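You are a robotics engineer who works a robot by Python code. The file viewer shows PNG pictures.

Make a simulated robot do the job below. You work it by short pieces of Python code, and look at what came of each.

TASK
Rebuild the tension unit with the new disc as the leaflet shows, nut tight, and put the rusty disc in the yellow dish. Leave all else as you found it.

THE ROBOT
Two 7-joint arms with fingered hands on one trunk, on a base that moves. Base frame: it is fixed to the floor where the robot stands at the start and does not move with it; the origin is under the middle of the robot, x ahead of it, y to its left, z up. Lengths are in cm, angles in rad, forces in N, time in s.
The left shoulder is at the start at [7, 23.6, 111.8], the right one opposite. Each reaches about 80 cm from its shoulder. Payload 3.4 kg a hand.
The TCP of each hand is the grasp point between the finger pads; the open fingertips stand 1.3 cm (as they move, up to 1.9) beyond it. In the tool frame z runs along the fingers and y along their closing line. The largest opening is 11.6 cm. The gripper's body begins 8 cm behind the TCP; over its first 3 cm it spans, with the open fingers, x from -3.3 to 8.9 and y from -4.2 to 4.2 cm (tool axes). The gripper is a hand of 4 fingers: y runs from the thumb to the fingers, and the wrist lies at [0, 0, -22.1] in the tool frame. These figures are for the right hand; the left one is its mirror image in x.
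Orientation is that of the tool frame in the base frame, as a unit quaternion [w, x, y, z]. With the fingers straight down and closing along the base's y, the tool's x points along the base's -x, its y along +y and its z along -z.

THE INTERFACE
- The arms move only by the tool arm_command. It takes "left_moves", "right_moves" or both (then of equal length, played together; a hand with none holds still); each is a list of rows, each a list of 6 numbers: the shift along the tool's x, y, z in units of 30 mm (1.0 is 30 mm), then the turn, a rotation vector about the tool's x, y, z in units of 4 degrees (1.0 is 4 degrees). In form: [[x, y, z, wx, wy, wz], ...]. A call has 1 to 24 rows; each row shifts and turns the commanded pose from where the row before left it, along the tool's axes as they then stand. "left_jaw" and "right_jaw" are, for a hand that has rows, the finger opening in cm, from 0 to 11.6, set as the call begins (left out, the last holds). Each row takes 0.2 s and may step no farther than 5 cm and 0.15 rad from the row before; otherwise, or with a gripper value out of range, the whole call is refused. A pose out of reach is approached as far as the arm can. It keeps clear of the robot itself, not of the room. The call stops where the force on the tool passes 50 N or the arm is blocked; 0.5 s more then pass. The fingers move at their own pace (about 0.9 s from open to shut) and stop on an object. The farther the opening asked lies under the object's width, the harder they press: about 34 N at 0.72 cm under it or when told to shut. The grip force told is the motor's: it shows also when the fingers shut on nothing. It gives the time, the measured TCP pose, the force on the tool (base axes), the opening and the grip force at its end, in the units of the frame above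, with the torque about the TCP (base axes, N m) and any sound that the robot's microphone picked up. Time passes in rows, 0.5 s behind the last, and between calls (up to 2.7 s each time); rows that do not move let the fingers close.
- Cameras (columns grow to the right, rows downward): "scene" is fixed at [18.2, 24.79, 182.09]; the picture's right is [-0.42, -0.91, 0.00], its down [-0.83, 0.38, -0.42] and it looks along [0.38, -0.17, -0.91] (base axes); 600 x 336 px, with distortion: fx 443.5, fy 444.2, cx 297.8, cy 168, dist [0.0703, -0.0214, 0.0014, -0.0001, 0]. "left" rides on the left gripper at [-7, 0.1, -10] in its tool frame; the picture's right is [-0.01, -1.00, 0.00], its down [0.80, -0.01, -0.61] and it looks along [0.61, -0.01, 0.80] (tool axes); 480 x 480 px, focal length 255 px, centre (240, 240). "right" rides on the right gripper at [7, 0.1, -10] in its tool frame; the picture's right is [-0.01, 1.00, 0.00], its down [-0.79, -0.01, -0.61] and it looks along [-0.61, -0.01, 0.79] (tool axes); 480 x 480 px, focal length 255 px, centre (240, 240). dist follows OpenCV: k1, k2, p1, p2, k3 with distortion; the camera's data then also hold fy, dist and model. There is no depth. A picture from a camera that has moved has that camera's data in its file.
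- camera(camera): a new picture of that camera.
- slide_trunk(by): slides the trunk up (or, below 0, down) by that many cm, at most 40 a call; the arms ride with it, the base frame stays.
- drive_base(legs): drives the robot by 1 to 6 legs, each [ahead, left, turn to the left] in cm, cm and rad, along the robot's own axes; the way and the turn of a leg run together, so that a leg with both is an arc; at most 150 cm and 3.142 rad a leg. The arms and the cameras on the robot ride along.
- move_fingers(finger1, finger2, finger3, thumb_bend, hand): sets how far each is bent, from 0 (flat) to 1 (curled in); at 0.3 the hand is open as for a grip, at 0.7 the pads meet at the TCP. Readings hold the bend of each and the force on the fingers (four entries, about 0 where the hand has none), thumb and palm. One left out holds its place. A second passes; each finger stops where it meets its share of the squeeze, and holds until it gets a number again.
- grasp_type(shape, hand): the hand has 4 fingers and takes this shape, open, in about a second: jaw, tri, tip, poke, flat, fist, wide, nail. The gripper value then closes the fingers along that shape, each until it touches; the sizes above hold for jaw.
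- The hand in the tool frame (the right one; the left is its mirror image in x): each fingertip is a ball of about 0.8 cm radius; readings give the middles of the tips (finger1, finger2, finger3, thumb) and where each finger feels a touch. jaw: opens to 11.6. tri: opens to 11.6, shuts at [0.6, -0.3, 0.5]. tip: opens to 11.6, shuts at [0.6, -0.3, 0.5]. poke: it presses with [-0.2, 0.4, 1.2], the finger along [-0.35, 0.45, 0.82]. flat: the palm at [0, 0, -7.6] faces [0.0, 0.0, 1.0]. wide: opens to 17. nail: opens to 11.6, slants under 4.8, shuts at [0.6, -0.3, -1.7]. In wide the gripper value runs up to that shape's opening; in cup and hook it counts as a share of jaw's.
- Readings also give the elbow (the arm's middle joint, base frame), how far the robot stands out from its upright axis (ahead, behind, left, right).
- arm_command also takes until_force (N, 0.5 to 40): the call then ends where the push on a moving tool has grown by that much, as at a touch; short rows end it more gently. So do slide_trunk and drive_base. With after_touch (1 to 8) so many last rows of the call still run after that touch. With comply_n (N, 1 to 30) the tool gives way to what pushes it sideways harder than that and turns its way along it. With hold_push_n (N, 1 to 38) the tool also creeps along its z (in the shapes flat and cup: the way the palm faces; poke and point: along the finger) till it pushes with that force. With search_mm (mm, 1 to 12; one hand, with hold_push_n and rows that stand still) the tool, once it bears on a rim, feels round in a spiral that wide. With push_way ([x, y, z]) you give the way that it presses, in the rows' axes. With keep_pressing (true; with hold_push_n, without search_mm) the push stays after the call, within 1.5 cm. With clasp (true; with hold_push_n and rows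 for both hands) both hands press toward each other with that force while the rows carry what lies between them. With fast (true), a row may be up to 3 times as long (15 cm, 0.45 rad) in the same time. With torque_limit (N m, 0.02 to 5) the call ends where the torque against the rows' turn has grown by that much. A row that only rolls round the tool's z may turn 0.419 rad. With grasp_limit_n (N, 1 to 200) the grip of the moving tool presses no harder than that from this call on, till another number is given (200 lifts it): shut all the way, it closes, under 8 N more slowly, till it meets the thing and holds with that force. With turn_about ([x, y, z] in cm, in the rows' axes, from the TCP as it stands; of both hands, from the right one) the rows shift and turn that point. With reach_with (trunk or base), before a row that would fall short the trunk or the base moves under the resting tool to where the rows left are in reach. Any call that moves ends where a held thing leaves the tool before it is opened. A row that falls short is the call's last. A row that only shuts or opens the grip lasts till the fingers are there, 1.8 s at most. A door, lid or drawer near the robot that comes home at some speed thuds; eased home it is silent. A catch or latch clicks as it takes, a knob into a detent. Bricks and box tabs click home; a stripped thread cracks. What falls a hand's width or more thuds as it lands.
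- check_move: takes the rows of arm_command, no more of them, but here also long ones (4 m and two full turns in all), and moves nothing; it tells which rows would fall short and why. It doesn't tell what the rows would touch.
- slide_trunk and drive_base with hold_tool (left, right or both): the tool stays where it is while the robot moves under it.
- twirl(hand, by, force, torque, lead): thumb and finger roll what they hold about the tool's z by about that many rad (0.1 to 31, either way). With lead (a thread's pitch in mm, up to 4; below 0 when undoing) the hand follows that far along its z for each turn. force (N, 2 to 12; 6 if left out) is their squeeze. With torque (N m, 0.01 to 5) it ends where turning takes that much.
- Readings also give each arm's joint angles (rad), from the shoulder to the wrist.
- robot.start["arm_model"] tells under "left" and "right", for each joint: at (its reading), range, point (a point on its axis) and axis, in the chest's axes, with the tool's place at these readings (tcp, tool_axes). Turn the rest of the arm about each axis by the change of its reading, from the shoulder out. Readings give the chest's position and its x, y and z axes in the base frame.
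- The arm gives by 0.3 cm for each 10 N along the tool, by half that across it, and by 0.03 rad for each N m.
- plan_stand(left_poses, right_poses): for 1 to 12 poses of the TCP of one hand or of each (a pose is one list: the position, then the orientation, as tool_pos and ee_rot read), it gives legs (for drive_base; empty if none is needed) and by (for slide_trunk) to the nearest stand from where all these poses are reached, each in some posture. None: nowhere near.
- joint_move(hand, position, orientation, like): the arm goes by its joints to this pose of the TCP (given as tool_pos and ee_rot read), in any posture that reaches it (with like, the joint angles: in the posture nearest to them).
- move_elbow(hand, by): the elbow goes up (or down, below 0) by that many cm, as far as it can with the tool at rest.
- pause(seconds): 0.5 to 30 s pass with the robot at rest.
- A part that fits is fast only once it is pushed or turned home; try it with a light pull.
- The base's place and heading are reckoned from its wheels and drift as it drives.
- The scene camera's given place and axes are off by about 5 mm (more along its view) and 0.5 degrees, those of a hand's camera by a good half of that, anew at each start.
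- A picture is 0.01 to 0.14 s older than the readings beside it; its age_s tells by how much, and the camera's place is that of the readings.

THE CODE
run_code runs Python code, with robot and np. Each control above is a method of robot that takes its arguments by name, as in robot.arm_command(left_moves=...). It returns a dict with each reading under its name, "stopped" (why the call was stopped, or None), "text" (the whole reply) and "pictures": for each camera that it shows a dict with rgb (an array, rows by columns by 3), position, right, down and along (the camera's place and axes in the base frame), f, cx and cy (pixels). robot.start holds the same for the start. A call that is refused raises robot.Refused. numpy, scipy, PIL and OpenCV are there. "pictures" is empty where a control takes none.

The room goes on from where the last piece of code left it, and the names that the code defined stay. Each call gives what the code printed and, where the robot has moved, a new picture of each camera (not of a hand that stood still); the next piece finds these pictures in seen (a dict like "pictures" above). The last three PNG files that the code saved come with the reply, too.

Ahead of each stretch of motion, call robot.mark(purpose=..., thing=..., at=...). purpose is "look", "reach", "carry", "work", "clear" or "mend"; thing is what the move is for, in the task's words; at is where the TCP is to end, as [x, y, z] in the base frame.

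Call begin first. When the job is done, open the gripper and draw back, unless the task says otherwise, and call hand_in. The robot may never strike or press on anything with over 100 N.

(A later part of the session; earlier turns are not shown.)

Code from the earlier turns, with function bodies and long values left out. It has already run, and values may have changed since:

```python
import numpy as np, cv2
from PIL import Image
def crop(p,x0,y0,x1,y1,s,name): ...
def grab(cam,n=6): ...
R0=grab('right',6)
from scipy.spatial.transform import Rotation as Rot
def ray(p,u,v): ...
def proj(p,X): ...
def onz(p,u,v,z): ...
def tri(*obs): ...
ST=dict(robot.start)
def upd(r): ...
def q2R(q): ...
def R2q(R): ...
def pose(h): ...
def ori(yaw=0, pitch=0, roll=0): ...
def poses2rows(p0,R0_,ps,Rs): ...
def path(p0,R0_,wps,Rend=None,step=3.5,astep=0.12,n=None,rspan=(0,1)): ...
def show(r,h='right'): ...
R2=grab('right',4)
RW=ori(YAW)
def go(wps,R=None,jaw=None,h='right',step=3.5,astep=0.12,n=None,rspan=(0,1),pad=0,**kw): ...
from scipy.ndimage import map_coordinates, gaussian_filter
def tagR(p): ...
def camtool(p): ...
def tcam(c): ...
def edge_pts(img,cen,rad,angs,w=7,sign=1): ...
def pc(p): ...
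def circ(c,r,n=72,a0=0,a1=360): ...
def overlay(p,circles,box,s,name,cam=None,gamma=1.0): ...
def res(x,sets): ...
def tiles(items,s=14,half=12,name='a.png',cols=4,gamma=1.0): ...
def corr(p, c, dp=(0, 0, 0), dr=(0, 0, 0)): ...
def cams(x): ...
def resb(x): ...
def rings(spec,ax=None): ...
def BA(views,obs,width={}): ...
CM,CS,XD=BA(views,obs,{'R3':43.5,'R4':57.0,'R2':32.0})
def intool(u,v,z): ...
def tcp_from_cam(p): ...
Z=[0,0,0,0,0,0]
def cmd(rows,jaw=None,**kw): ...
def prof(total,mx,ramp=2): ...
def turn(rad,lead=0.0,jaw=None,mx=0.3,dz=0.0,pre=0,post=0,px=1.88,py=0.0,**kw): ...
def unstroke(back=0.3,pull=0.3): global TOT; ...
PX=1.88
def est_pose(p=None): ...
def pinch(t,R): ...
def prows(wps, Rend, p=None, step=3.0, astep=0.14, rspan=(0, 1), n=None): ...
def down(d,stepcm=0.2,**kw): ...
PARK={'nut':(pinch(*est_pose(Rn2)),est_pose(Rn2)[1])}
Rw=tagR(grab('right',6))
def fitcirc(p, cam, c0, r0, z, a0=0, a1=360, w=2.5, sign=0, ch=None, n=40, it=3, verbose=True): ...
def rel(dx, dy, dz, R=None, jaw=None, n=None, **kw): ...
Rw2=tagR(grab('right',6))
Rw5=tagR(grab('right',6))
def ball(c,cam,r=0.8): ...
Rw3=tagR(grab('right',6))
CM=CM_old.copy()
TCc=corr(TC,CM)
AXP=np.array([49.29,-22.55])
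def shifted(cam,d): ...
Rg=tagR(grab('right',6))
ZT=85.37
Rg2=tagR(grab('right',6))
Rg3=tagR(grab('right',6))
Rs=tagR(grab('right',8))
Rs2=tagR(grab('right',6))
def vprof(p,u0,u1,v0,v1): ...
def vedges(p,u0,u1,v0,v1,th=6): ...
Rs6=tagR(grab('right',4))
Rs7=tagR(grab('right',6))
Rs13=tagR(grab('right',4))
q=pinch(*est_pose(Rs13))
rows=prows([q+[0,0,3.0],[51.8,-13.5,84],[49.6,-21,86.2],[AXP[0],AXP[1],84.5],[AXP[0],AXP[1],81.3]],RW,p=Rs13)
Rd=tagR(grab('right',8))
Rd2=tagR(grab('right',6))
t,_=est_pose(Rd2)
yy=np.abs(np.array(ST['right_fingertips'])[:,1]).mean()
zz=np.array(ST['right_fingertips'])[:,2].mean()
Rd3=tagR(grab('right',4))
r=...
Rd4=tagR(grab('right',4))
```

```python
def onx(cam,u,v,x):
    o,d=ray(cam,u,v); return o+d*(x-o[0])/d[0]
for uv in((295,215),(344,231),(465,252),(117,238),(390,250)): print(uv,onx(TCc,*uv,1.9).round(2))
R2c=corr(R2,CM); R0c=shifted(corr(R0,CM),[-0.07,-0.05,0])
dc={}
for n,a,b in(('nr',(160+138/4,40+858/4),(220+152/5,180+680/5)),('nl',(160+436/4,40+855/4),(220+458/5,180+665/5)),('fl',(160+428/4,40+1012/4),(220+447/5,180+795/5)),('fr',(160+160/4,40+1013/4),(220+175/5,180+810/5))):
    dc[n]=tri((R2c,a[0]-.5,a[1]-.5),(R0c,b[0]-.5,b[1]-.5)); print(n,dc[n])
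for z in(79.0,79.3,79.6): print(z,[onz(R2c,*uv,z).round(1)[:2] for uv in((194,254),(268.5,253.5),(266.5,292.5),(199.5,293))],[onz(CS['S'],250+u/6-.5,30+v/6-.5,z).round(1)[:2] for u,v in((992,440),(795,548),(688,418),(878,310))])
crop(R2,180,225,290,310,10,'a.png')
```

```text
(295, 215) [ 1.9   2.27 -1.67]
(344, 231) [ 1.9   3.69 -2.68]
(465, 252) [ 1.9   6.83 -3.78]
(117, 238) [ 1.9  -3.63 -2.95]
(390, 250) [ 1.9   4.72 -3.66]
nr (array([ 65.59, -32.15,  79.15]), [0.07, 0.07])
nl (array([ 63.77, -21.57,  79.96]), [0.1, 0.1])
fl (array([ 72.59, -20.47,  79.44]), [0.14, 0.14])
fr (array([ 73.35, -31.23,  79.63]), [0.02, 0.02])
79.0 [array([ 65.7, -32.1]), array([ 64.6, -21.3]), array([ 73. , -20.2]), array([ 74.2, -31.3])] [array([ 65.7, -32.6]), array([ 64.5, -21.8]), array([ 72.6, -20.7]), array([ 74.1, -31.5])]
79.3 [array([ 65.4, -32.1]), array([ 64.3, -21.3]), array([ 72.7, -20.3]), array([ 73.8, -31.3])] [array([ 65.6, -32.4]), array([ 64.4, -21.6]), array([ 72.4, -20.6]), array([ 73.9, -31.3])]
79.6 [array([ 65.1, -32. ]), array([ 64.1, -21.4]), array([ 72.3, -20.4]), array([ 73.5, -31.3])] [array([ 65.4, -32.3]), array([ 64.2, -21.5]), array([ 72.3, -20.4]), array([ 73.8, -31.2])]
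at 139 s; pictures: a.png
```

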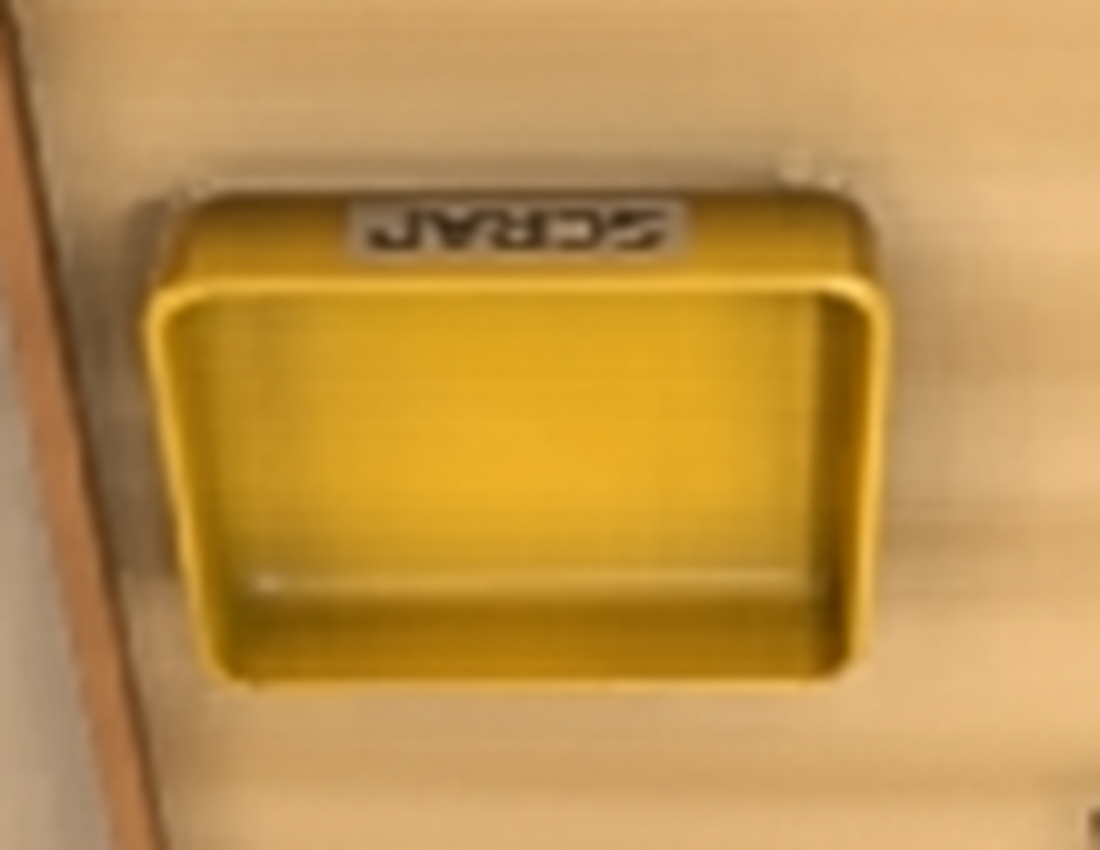

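```python
r=cmd([[0.005*d,0,-d/3,0,0,0] for d in(0.4,0.7,0.8,0.8,0.8,0.7,0.4)],until_force=5); print(r['right_fingertips'],r.get('right_touch'))
Rd5=tagR(grab('right',6)); q=pinch(*est_pose(Rd5)); print(q)
tiles([(Rd4,232,200,'a'),(Rd5,232,200,'b')],s=6,half=66,gamma=0.6,name='a.png',cols=2)
ok=r['stopped'] is None and q[2]>85.0 and min(ST['right_finger forces'][0],ST['right_finger forces'][4])>2
if ok:
    rows=prows([q+[1.5,-0.2,0.5],[64,-25.7,84],[67.6,-26.5,79.5]],ori(6.5),p=Rd5,step=2.6)
    print(robot.check_move(right_moves=rows)['text'])
    r=cmd(rows)
    Rd6=tagR(grab('right',4)); print(pinch(*est_pose(Rd6)))
    D=np.array([[65.5,-32.2,79.2],[64.35,-21.45,79.2],[72.6,-20.45,79.2],[73.9,-31.3,79.2]]); DL=np.vstack([np.linspace(D[i],D[(i+1)%4],25) for i in range(4)])
    overlay(Rd6,[DL],(40,60,440,360),3,'b.png',cam=corr(Rd6,CM),gamma=0.8)
```

```text
t 141.0 stopped None pos [50.61, -21.38, 85.54] q [0.001, -0.309, 0.951, 0.0] F [0.6, -0.5, -1.2] T [0.02, 0.0, -0.03] w 2.46 gf 6.1 ff [6.1, 0.0, 0.0, 0.0, 6.0, 0.1]
    ["right joints allow a turn about the tool's z of: [1.047, -4.887]"]
[[1.95, 2.2, -1.68], [-1.91, 1.58, -2.03], [-1.83, -1.56, -1.97], [1.88, -2.14, -1.73]] [[1.87, 1.57, -1.73], None, None, [1.93, -1.62, -1.66]]
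[ 49.14380714 -22.51087081  85.51261591]
every row is in reach
right fingertips at the last pose, as now bent (base frame): [[67.4, -24.3, 81.2], [71.2, -24.4, 81.5], [71.6, -27.6, 81.5], [67.9, -28.5, 81.2]]
t 144.2 stopped None pos [69.2, -26.2, 79.52] q [-0.002, -0.059, 0.998, 0.0] F [0.2, 0.6, 0.4] T [-0.03, 0.0, -0.01] w 2.48 gf 5.2 ff [6.5, 0.0, 0.0, 0.1, 6.4, 0.0]
    ["right joints allow a turn about the tool's z of: [1.222, -4.887]"]
[ 67.39487184 -26.42317861  79.47827838]
at 144 s; pictures: scene, right, a.png, b.png
```

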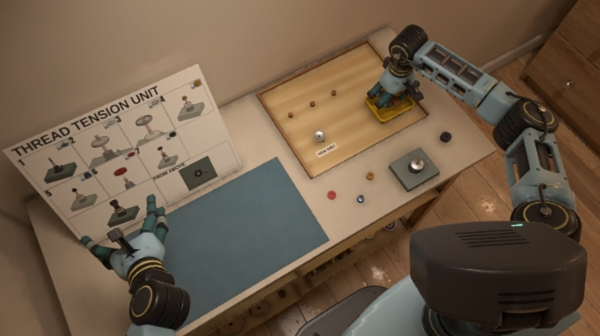

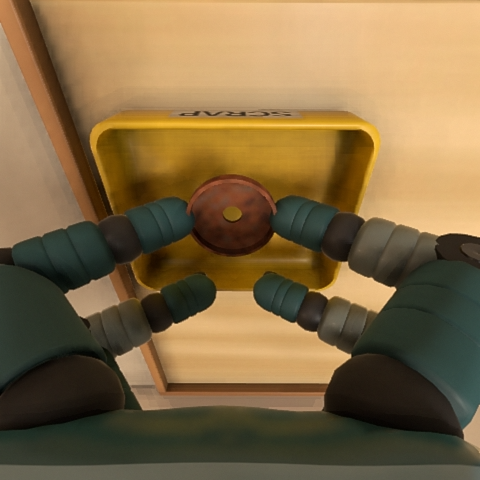

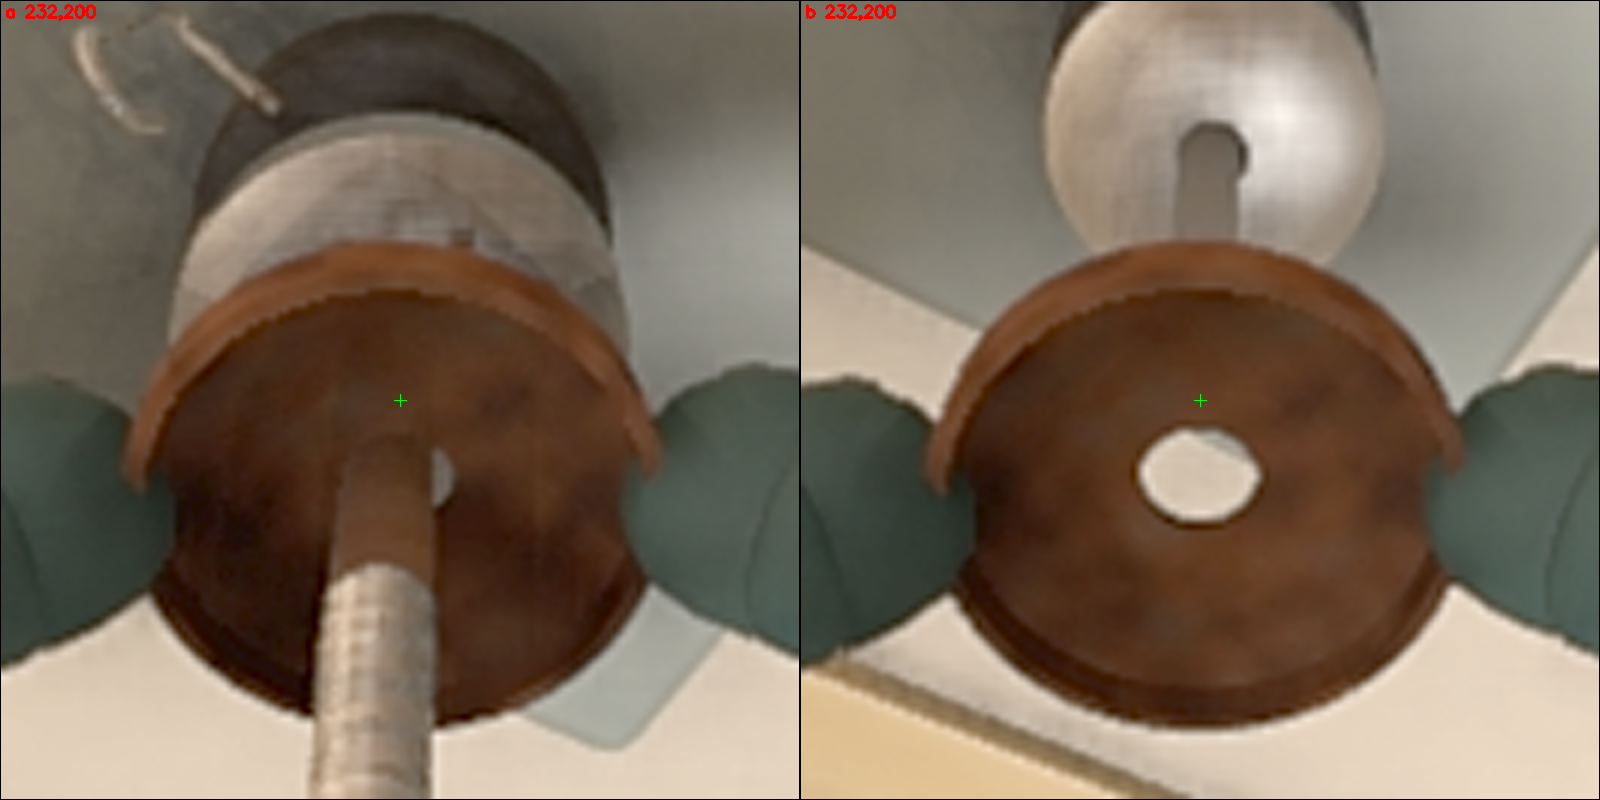

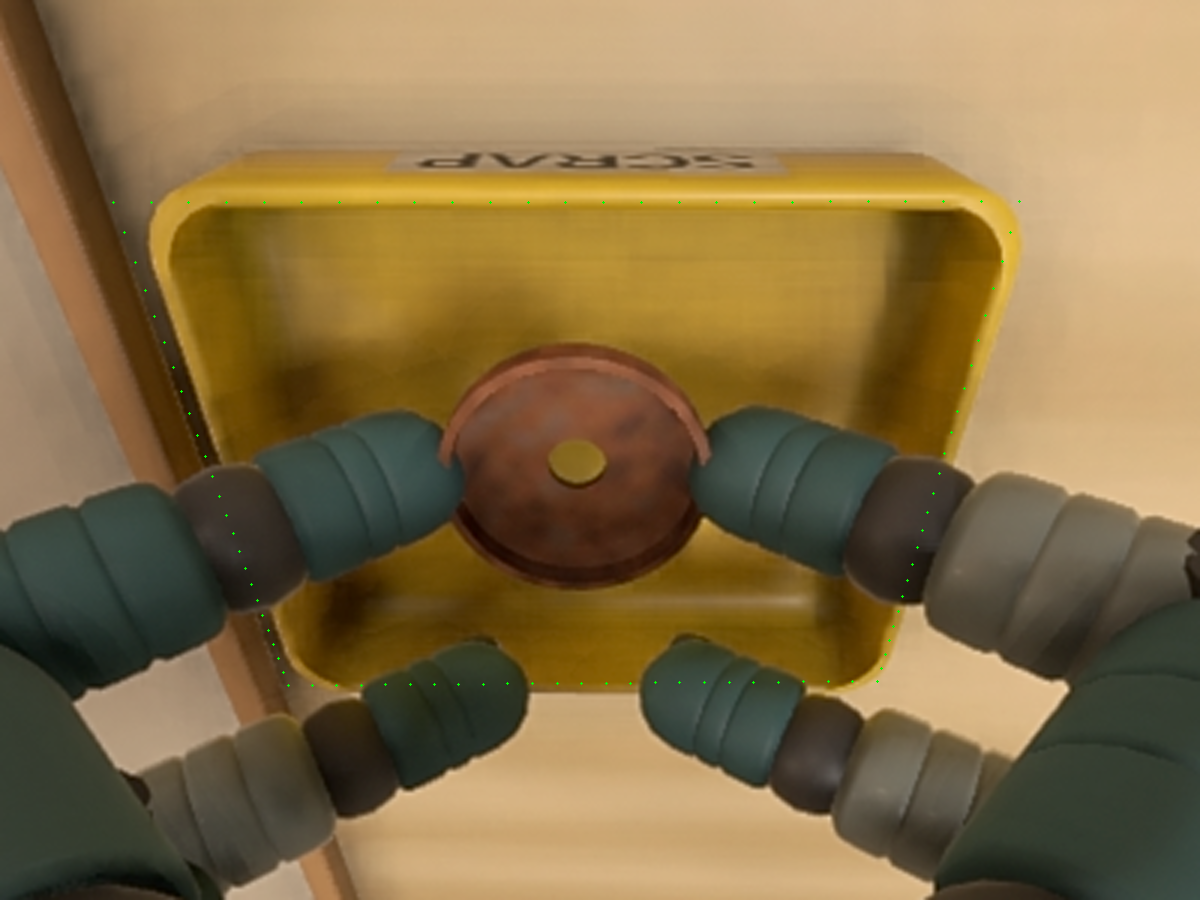

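```python
r=rel(0,0.08,2.15,n=5,until_force=2.5)
robot.mark(purpose='clear',thing='rusty disc',at=[69.2,-26.1,77.4])
r=cmd([Z],jaw=3.6)
Rd7=tagR(grab('right',3)); print(pinch(*est_pose(Rd7)))
```

```text
t 145.7 stopped None pos [69.45, -26.22, 77.28] q [0.0, -0.06, 0.998, 0.0] F [-0.1, 0.3, -0.2] T [0.0, -0.02, 0.04] w 2.47 gf 5.5 ff [6.2, 0.0, 0.0, 0.1, 6.3, 0.0]
    ["right joints allow a turn about the tool's z of: [1.222, -4.887]"]
t 146.8 stopped None pos [69.45, -26.23, 77.26] q [0.0, -0.06, 0.998, -0.001] F [-0.1, 0.0, 0.2] T [0.04, 0.03, -0.04] w 3.49 gf 0.1 ff [0.0, 0.0, 0.1, 0.0, 0.0, 0.0]
    ["right joints allow a turn about the tool's z of: [1.222, -4.887]"]
[ 67.5981989  -26.5001441   77.28079677]
at 147 s; pictures: scene, right
```

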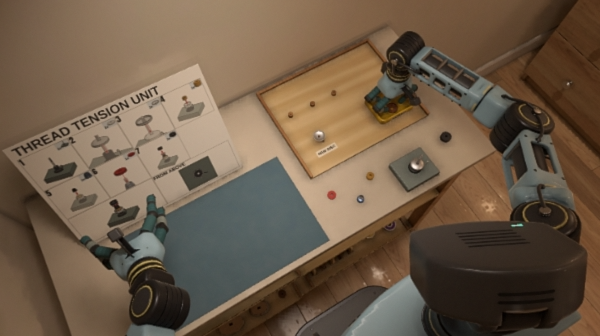

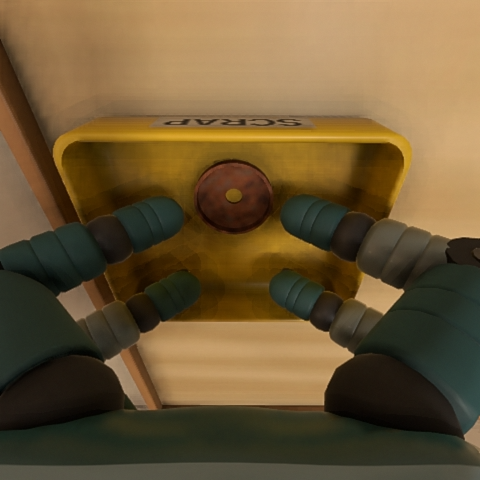

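```python
q=pinch(*est_pose(Rd7))
ND=np.array([67.72,-4.4])
robot.mark(purpose='reach',thing='new disc',at=[69.2,-3.3,76.6])
rows=prows([q+[0,0,2.8],[67.6,-22,82.2],[67.7,-8,81.5],[ND[0],ND[1],78.6]],RW,p=Rd7,rspan=(0.2,0.95))
print(robot.check_move(right_moves=rows+[[0,0,0.8,0,0,0]])['text'])
r=cmd(rows,jaw=3.9)
Re=tagR(grab('right',8)); t,_=est_pose(Re); print(pinch(*est_pose(Re)),r['right_fingertips'],r['right_joint angles'])
overlay(Re,[circ([PX,0,t[2]-78.5],1.55,50)],(175,130,295,250),9,'a.png',cam=TCc,gamma=0.8);
```

```text
every row is in reach
right fingertips at the last pose, as now bent (base frame): [[66.3, -2.3, 78.0], [69.5, -0.1, 78.0], [72.3, -4.0, 78.0], [69.3, -6.4, 77.9]]
t 150.4 stopped None pos [69.22, -2.97, 78.77] q [-0.001, -0.308, 0.951, 0.002] F [-0.8, 0.0, 0.3] T [0.0, 0.02, -0.01] w 3.77 gf 0.1 ff [0.1, 0.0, 0.1, 0.0, 0.1, 0.0]
    ["right joints allow a turn about the tool's z of: [1.396, -4.712]"]
[67.78244267 -4.11029824 78.78542268] [[1.88, 2.63, -1.61], [-1.9, 2.54, -1.66], [-1.92, -2.59, -1.6], [1.94, -2.59, -1.62]] [1.162, 0.3, -1.183, 1.061, -2.032, 1.592, 1.724]
at 150 s; pictures: scene, right, a.png
```

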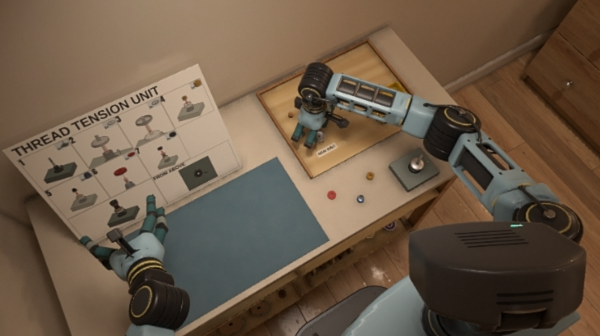

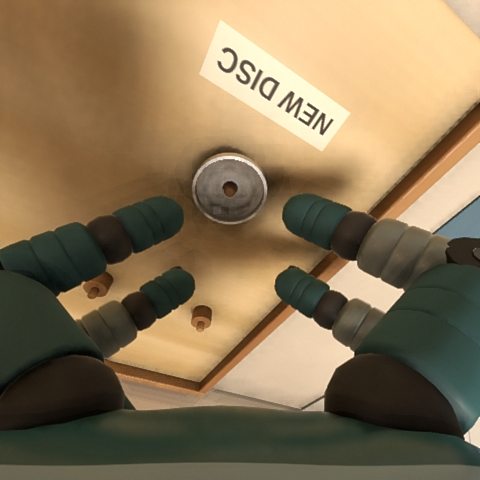

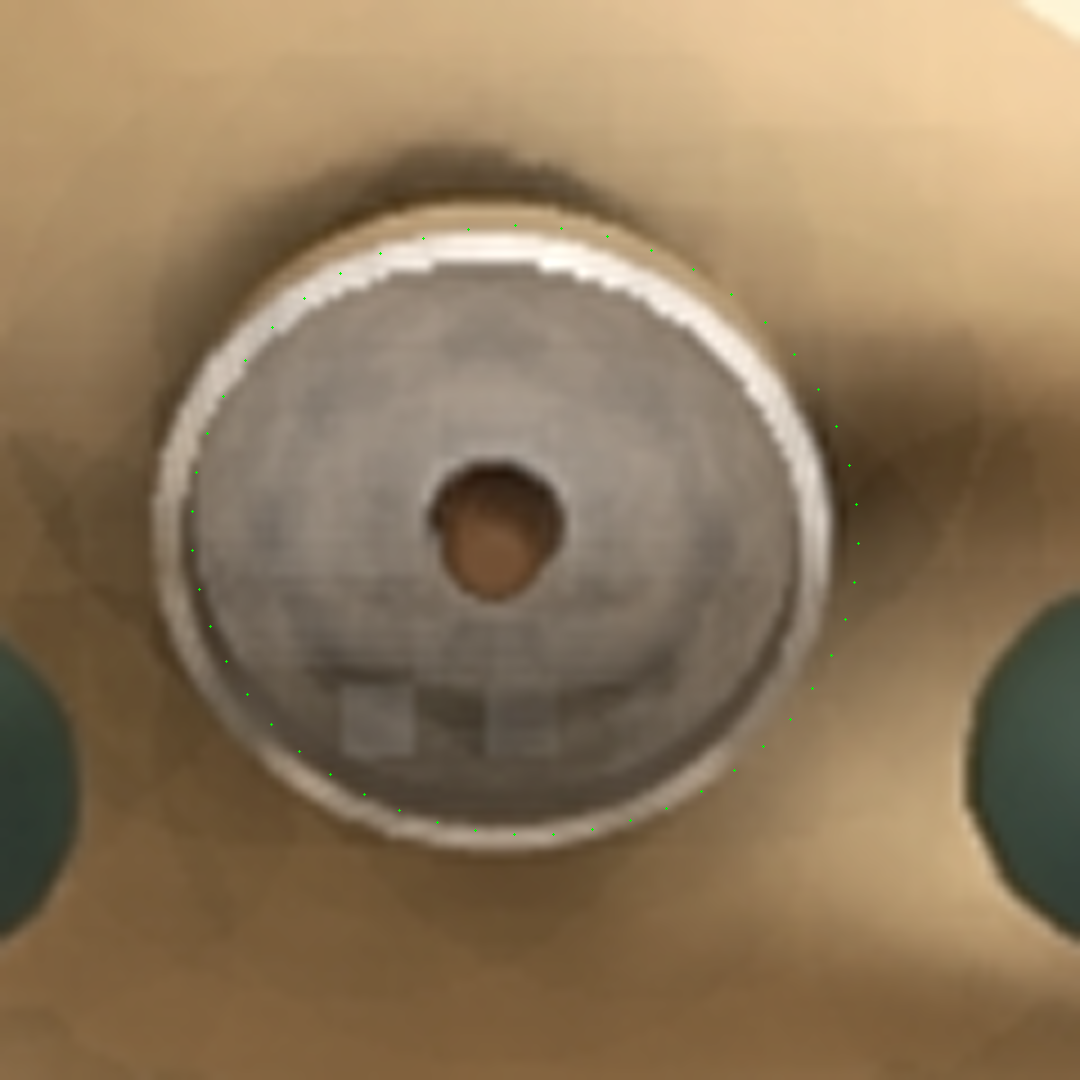

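```python
print('rusty'); fitcirc(Rd,TCc,[1.9,0.23],1.55,(Rd['tp'][2]+tcp_from_cam(Rd)[0][2])/2-81.62,[90,200],[160,270],ch=[1,1,1],w=3)
fitcirc(Rd5,TCc,[1.9,0.0],1.55,-1.97,[125],[235],ch=[1,1,1],w=3)
print('new')
for z in(0.0,0.1,0.2,0.3):
    fitcirc(Re,TCc,intool(229.3,191,z),1.55,z,0,360,ch=[-0.3,-0.5,-1],w=2,n=90)
```

```text
rusty
circle z -0.3851575189495833 c [1.879 0.225] r 1.545 rms 0.005
circle z -1.97 c [ 1.845 -0.007] r 1.564 rms 0.003
new
circle z 0.0 c [ 1.969 -0.143] r 1.531 rms 0.004
circle z 0.1 c [ 1.919 -0.148] r 1.548 rms 0.004
circle z 0.2 c [ 1.868 -0.153] r 1.564 rms 0.004
circle z 0.3 c [ 1.818 -0.158] r 1.58 rms 0.004
at 150 s; pictures: none, as the robot has not moved
```

```python
r=rel(0.02,-0.14,2.12,until_force=3)
Re2=tagR(grab('right',6)); t,_=est_pose(Re2); print(pinch(*est_pose(Re2)))
for z in(-2.1,-1.97,-1.85):
    cc,rr=fitcirc(Re2,TCc,intool(232,217,z),1.55,z,0,360,ch=[-0.3,-0.5,-1],w=5,n=90)
overlay(Re2,[circ([PX,0,-1.97],1.55,50)],(155,140,315,280),7,'a.png',cam=TCc,gamma=0.8);
```

```text
t 151.8 stopped None pos [69.45, -3.19, 76.56] q [-0.001, -0.307, 0.952, 0.002] F [-0.7, -0.9, 0.1] T [-0.04, -0.03, 0.0] w 3.77 gf 0.0 ff [0.0, 0.0, 0.0, 0.1, 0.0, 0.1]
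    ["right joints allow a turn about the tool's z of: [1.396, -4.712]"]
[67.99957558 -4.31041799 76.60921429]
circle z -2.1 c [2.092 0.095] r 1.549 rms 0.035
circle z -1.97 c [2.009 0.09 ] r 1.577 rms 0.035
circle z -1.85 c [1.933 0.086] r 1.602 rms 0.035
at 152 s; pictures: scene, right, a.png
```

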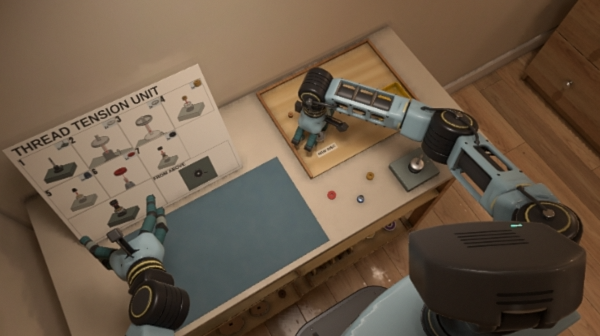

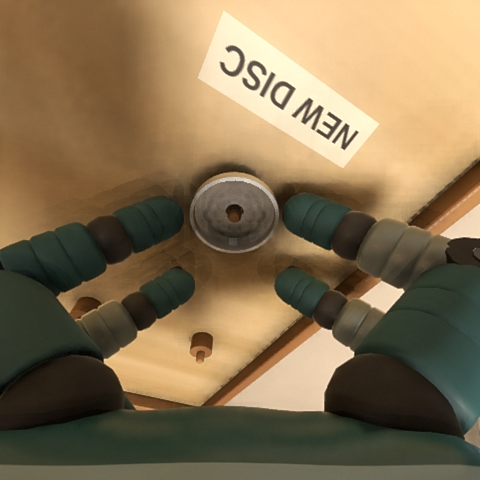

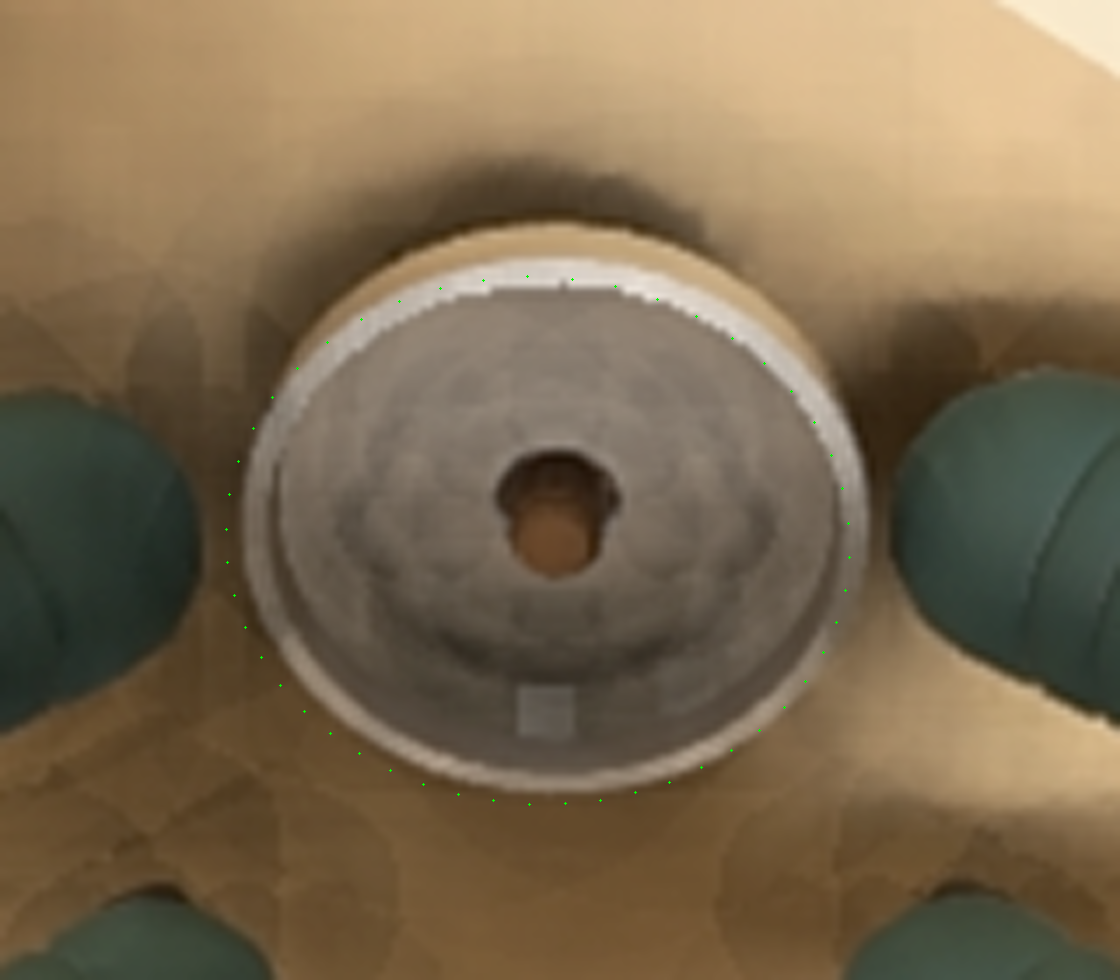

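```python
r=cmd([[0.012,0.02,0,0,0,0]]+[Z]*4,jaw=1.8,grasp_limit_n=6); print(r['right_fingertips'],r.get('right_touch'))
Re3=tagR(grab('right',4)); print(pinch(*est_pose(Re3)))
if min(ST['right_finger forces'][0],ST['right_finger forces'][4])>2:
    robot.mark(purpose='carry',thing='new disc',at=[50.8,-21.45,79.7])
    r=cmd([[0,0,-d/3,0,0,0] for d in(0.3,0.5,0.6,0.5)],until_force=5); print(r['right_fingertips'],r.get('right_touch'))
Re4=tagR(grab('right',6)); print(pinch(*est_pose(Re4)))
tiles([(Rd5,232,210,'rusty'),(Re4,232,210,'new')],s=7,half=56,gamma=0.7,name='a.png',cols=2)
```

```text
t 153.7 stopped None pos [69.34, -3.19, 76.59] q [-0.001, -0.308, 0.951, 0.002] F [-0.7, 1.3, 0.4] T [-0.03, 0.01, -0.06] w 2.48 gf 6.0 ff [7.2, 0.1, 0.0, 0.1, 5.8, 0.0]
    ["right joints allow a turn about the tool's z of: [1.396, -4.712]"]
[[1.9, 2.13, -1.7], [-1.89, 1.71, -2.06], [-1.87, -1.31, -1.97], [1.86, -2.21, -1.74]] [[1.78, 1.56, -1.71], None, None, [1.95, -1.61, -1.81]]
[67.85417832 -4.34305319 76.61180992]
t 155.1 stopped None pos [69.4, -3.37, 78.3] q [-0.001, -0.308, 0.951, 0.002] F [-0.6, 0.0, -0.2] T [-0.03, -0.02, -0.03] w 2.48 gf 6.3 ff [6.5, 0.0, 0.0, 0.1, 6.6, 0.0]
    ["right joints allow a turn about the tool's z of: [1.396, -4.712]"]
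[[1.9, 2.13, -1.7], [-1.89, 1.71, -2.06], [-1.87, -1.31, -1.97], [1.86, -2.21, -1.74]] [[1.78, 1.52, -1.72], None, None, [1.9, -1.56, -1.8]]
[67.90114834 -4.53011801 78.40269168]
at 155 s; pictures: scene, right, a.png
```

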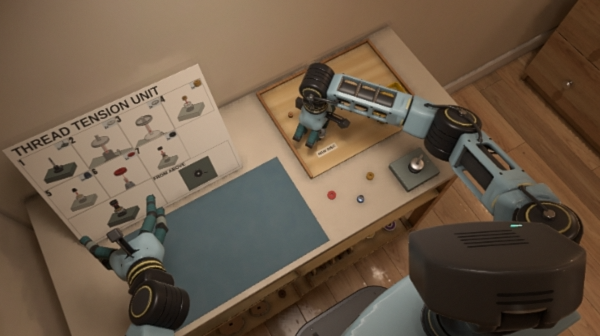

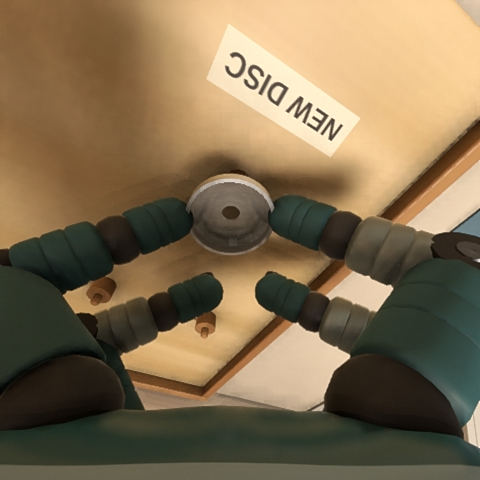

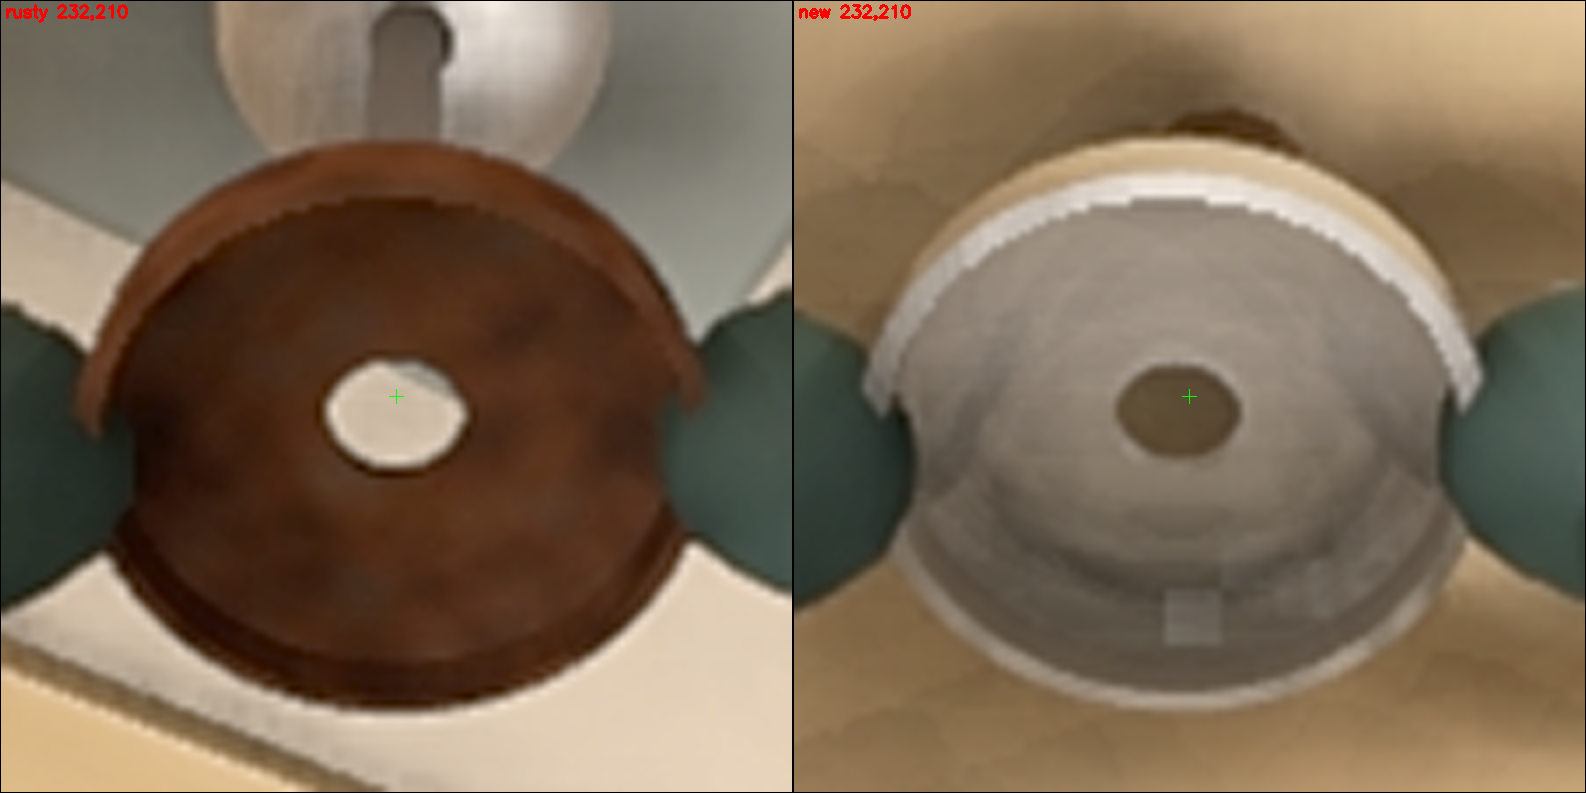

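```python
def scan(img,uv,nn,w,wt):
    t=np.arange(-w,w,0.1); q=uv+t[:,None]*nn
    if q.min()<3 or q.max()>476: return None
    v=map_coordinates(img,[q[:,1],q[:,0]],order=3,prefilter=False); g=np.gradient(v)*10
    i=np.argmax(g)
    if g[i]<wt or i in(0,len(t)-1): return None
    return q[i]
from scipy.ndimage import spline_filter
PM=dict(c=np.array([49.29,-22.55]),yaw=np.radians(5.8),a=4.15,b=4.85,z=78.0)
def plate_pts(PM,n=24):
    ex=np.array([np.cos(PM['yaw']),np.sin(PM['yaw']),0]); ey=np.array([-ex[1],ex[0],0]); c=np.r_[PM['c'],PM['z']]; out=[]
    for k,(nrm,d,tan,L) in enumerate(((-ex,PM['a'],ey,PM['b']),(ex,PM['a'],ey,PM['b']),(-ey,PM['b'],ex,PM['a']),(ey,PM['b'],ex,PM['a']))):
        for s in np.linspace(-L+0.6,L-0.6,n): out.append((k,c+nrm*d+tan*s,nrm))
    return out
def camw(p,x=np.zeros(6)):
    # camera from the averaged tool pose, plus a correction
    t2,R2_=tcp_from_cam(p); t=(p['tp']+t2)/2+x[:3]; R=Rot.from_rotvec(x[3:6])*Rot.concatenate([p['tR'],R2_]).mean()
    return dict(position=t+R.apply(TCc['position']),right=R.apply(TCc['right']),down=R.apply(TCc['down']),along=R.apply(TCc['along']),f=254.8,cx=239.5,cy=239.5),t,R
def plate_edges(p,x,w):
    rgb=p['rgb'].astype(float); ch=(rgb[...,0]-0.5*(rgb[...,1]+rgb[...,2]))/(rgb.mean(2)+10)*100
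    img=spline_filter(gaussian_filter(ch,0.7)); cam=camw(p,x)[0]; E=[]
    for k,X,nrm in plate_pts(PM):
        uv=proj(cam,X)[0]
        if uv[1]>168 and not(uv[1]<235 and 245<uv[0]<262 and False): continue
        if abs(uv[0]-233)<48 and uv[1]>140: continue
        tan=np.cross([0,0,1],nrm); d=proj(cam,X+0.01*tan)[0]-uv; nn=np.array([d[1],-d[0]]); nn/=np.linalg.norm(nn)
        if nn@(proj(cam,X+0.01*nrm)[0]-uv)<0: nn=-nn
        q=scan(img,uv,nn,w,0.8)
        if q is not None: E.append((k,q))
    return E
def eres(cam,E,PM,off=np.zeros(4)):
    ex=np.array([np.cos(PM['yaw']),np.sin(PM['yaw'])]); ey=np.array([-ex[1],ex[0]]); N=np.array([-ex,ex,-ey,ey]); D=np.array([PM['a'],PM['a'],PM['b'],PM['b']])+off
    ks=np.array([k for k,_ in E]); q=np.array([q for _,q in E])
    d=cam['along']+np.outer((q[:,0]-239.5)/254.8,cam['right'])+np.outer((q[:,1]-239.5)/254.8,cam['down'])
    X=cam['position']+d*((PM['z']-cam['position'][2])/d[:,2])[:,None]
    return ((X[:,:2]-PM['c'])*N[ks]).sum(1)-D[ks]
vis=[]
for p in(Rg,Rs,Rd,Rd5):
    E=plate_edges(p,np.zeros(6),6); r_=eres(camw(p)[0],E,PM); ks=np.array([k for k,_ in E])
    print([(k,int((ks==k).sum()),round(float(np.median(r_[ks==k])),3),round(float(np.std(r_[ks==k])),3)) for k in range(4) if (ks==k).any()])
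    im=cv2.resize(p['rgb'][0:280,100:380],None,fx=2.5,fy=2.5,interpolation=cv2.INTER_CUBIC)
    for k,q in E: cv2.circle(im,(int((q[0]-100+.5)*2.5),int((q[1]+.5)*2.5)),1,(0,255,0),-1)
    vis.append(im)
Image.fromarray(np.vstack([np.hstack(vis[:2]),np.hstack(vis[2:])])).save('a.png')
```

```text
[(0, 24, -0.076, 0.013), (1, 5, 0.039, 0.006), (2, 24, -0.048, 0.034), (3, 12, 0.016, 0.007)]
[(0, 24, -0.018, 0.013), (1, 1, -0.022, 0.0), (2, 24, -0.099, 0.035), (3, 9, 0.055, 0.008)]
[(0, 24, -0.098, 0.011), (2, 22, -0.07, 0.041), (3, 4, 0.006, 0.004)]
[(0, 24, -0.049, 0.013), (1, 2, 0.046, 0.008), (2, 24, -0.074, 0.025), (3, 10, 0.077, 0.007)]
at 155 s; pictures: a.png
```

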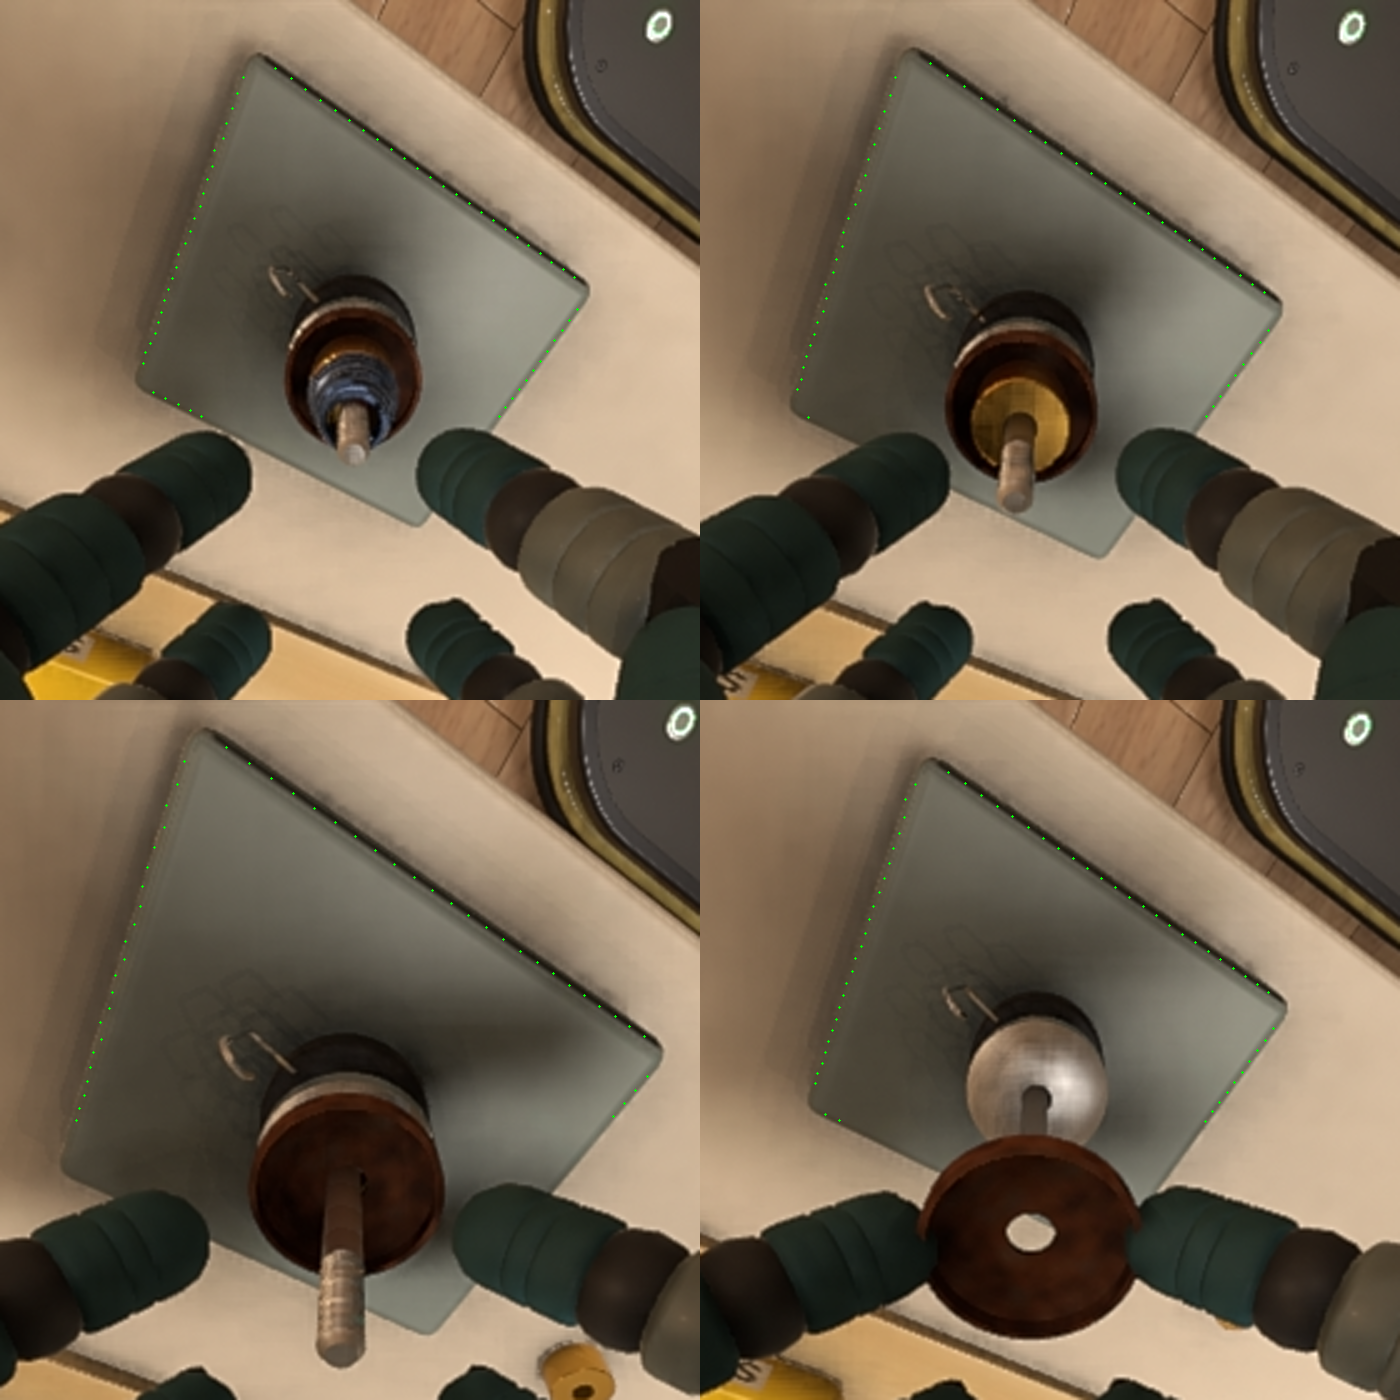

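```python
tiles([(Rw,234,174,'Rw'),(Rw2,234,200,'Rw2'),(Rw5,232,208,'Rw5'),(Rg,241,181,'Rg'),(Rg2,231,213,'Rg2'),(Rs,226,200,'Rs'),(Rs2,233,218,'Rs2'),(Rs6,232,222,'Rs6'),(Rs7,228,258,'Rs7'),(Rd,236,261,'Rd'),(Rg3,228,213,'Rg3'),(Rw3,233,207,'Rw3')],s=14,half=12,gamma=0.8)
```

```text
at 155 s; pictures: a.png
```

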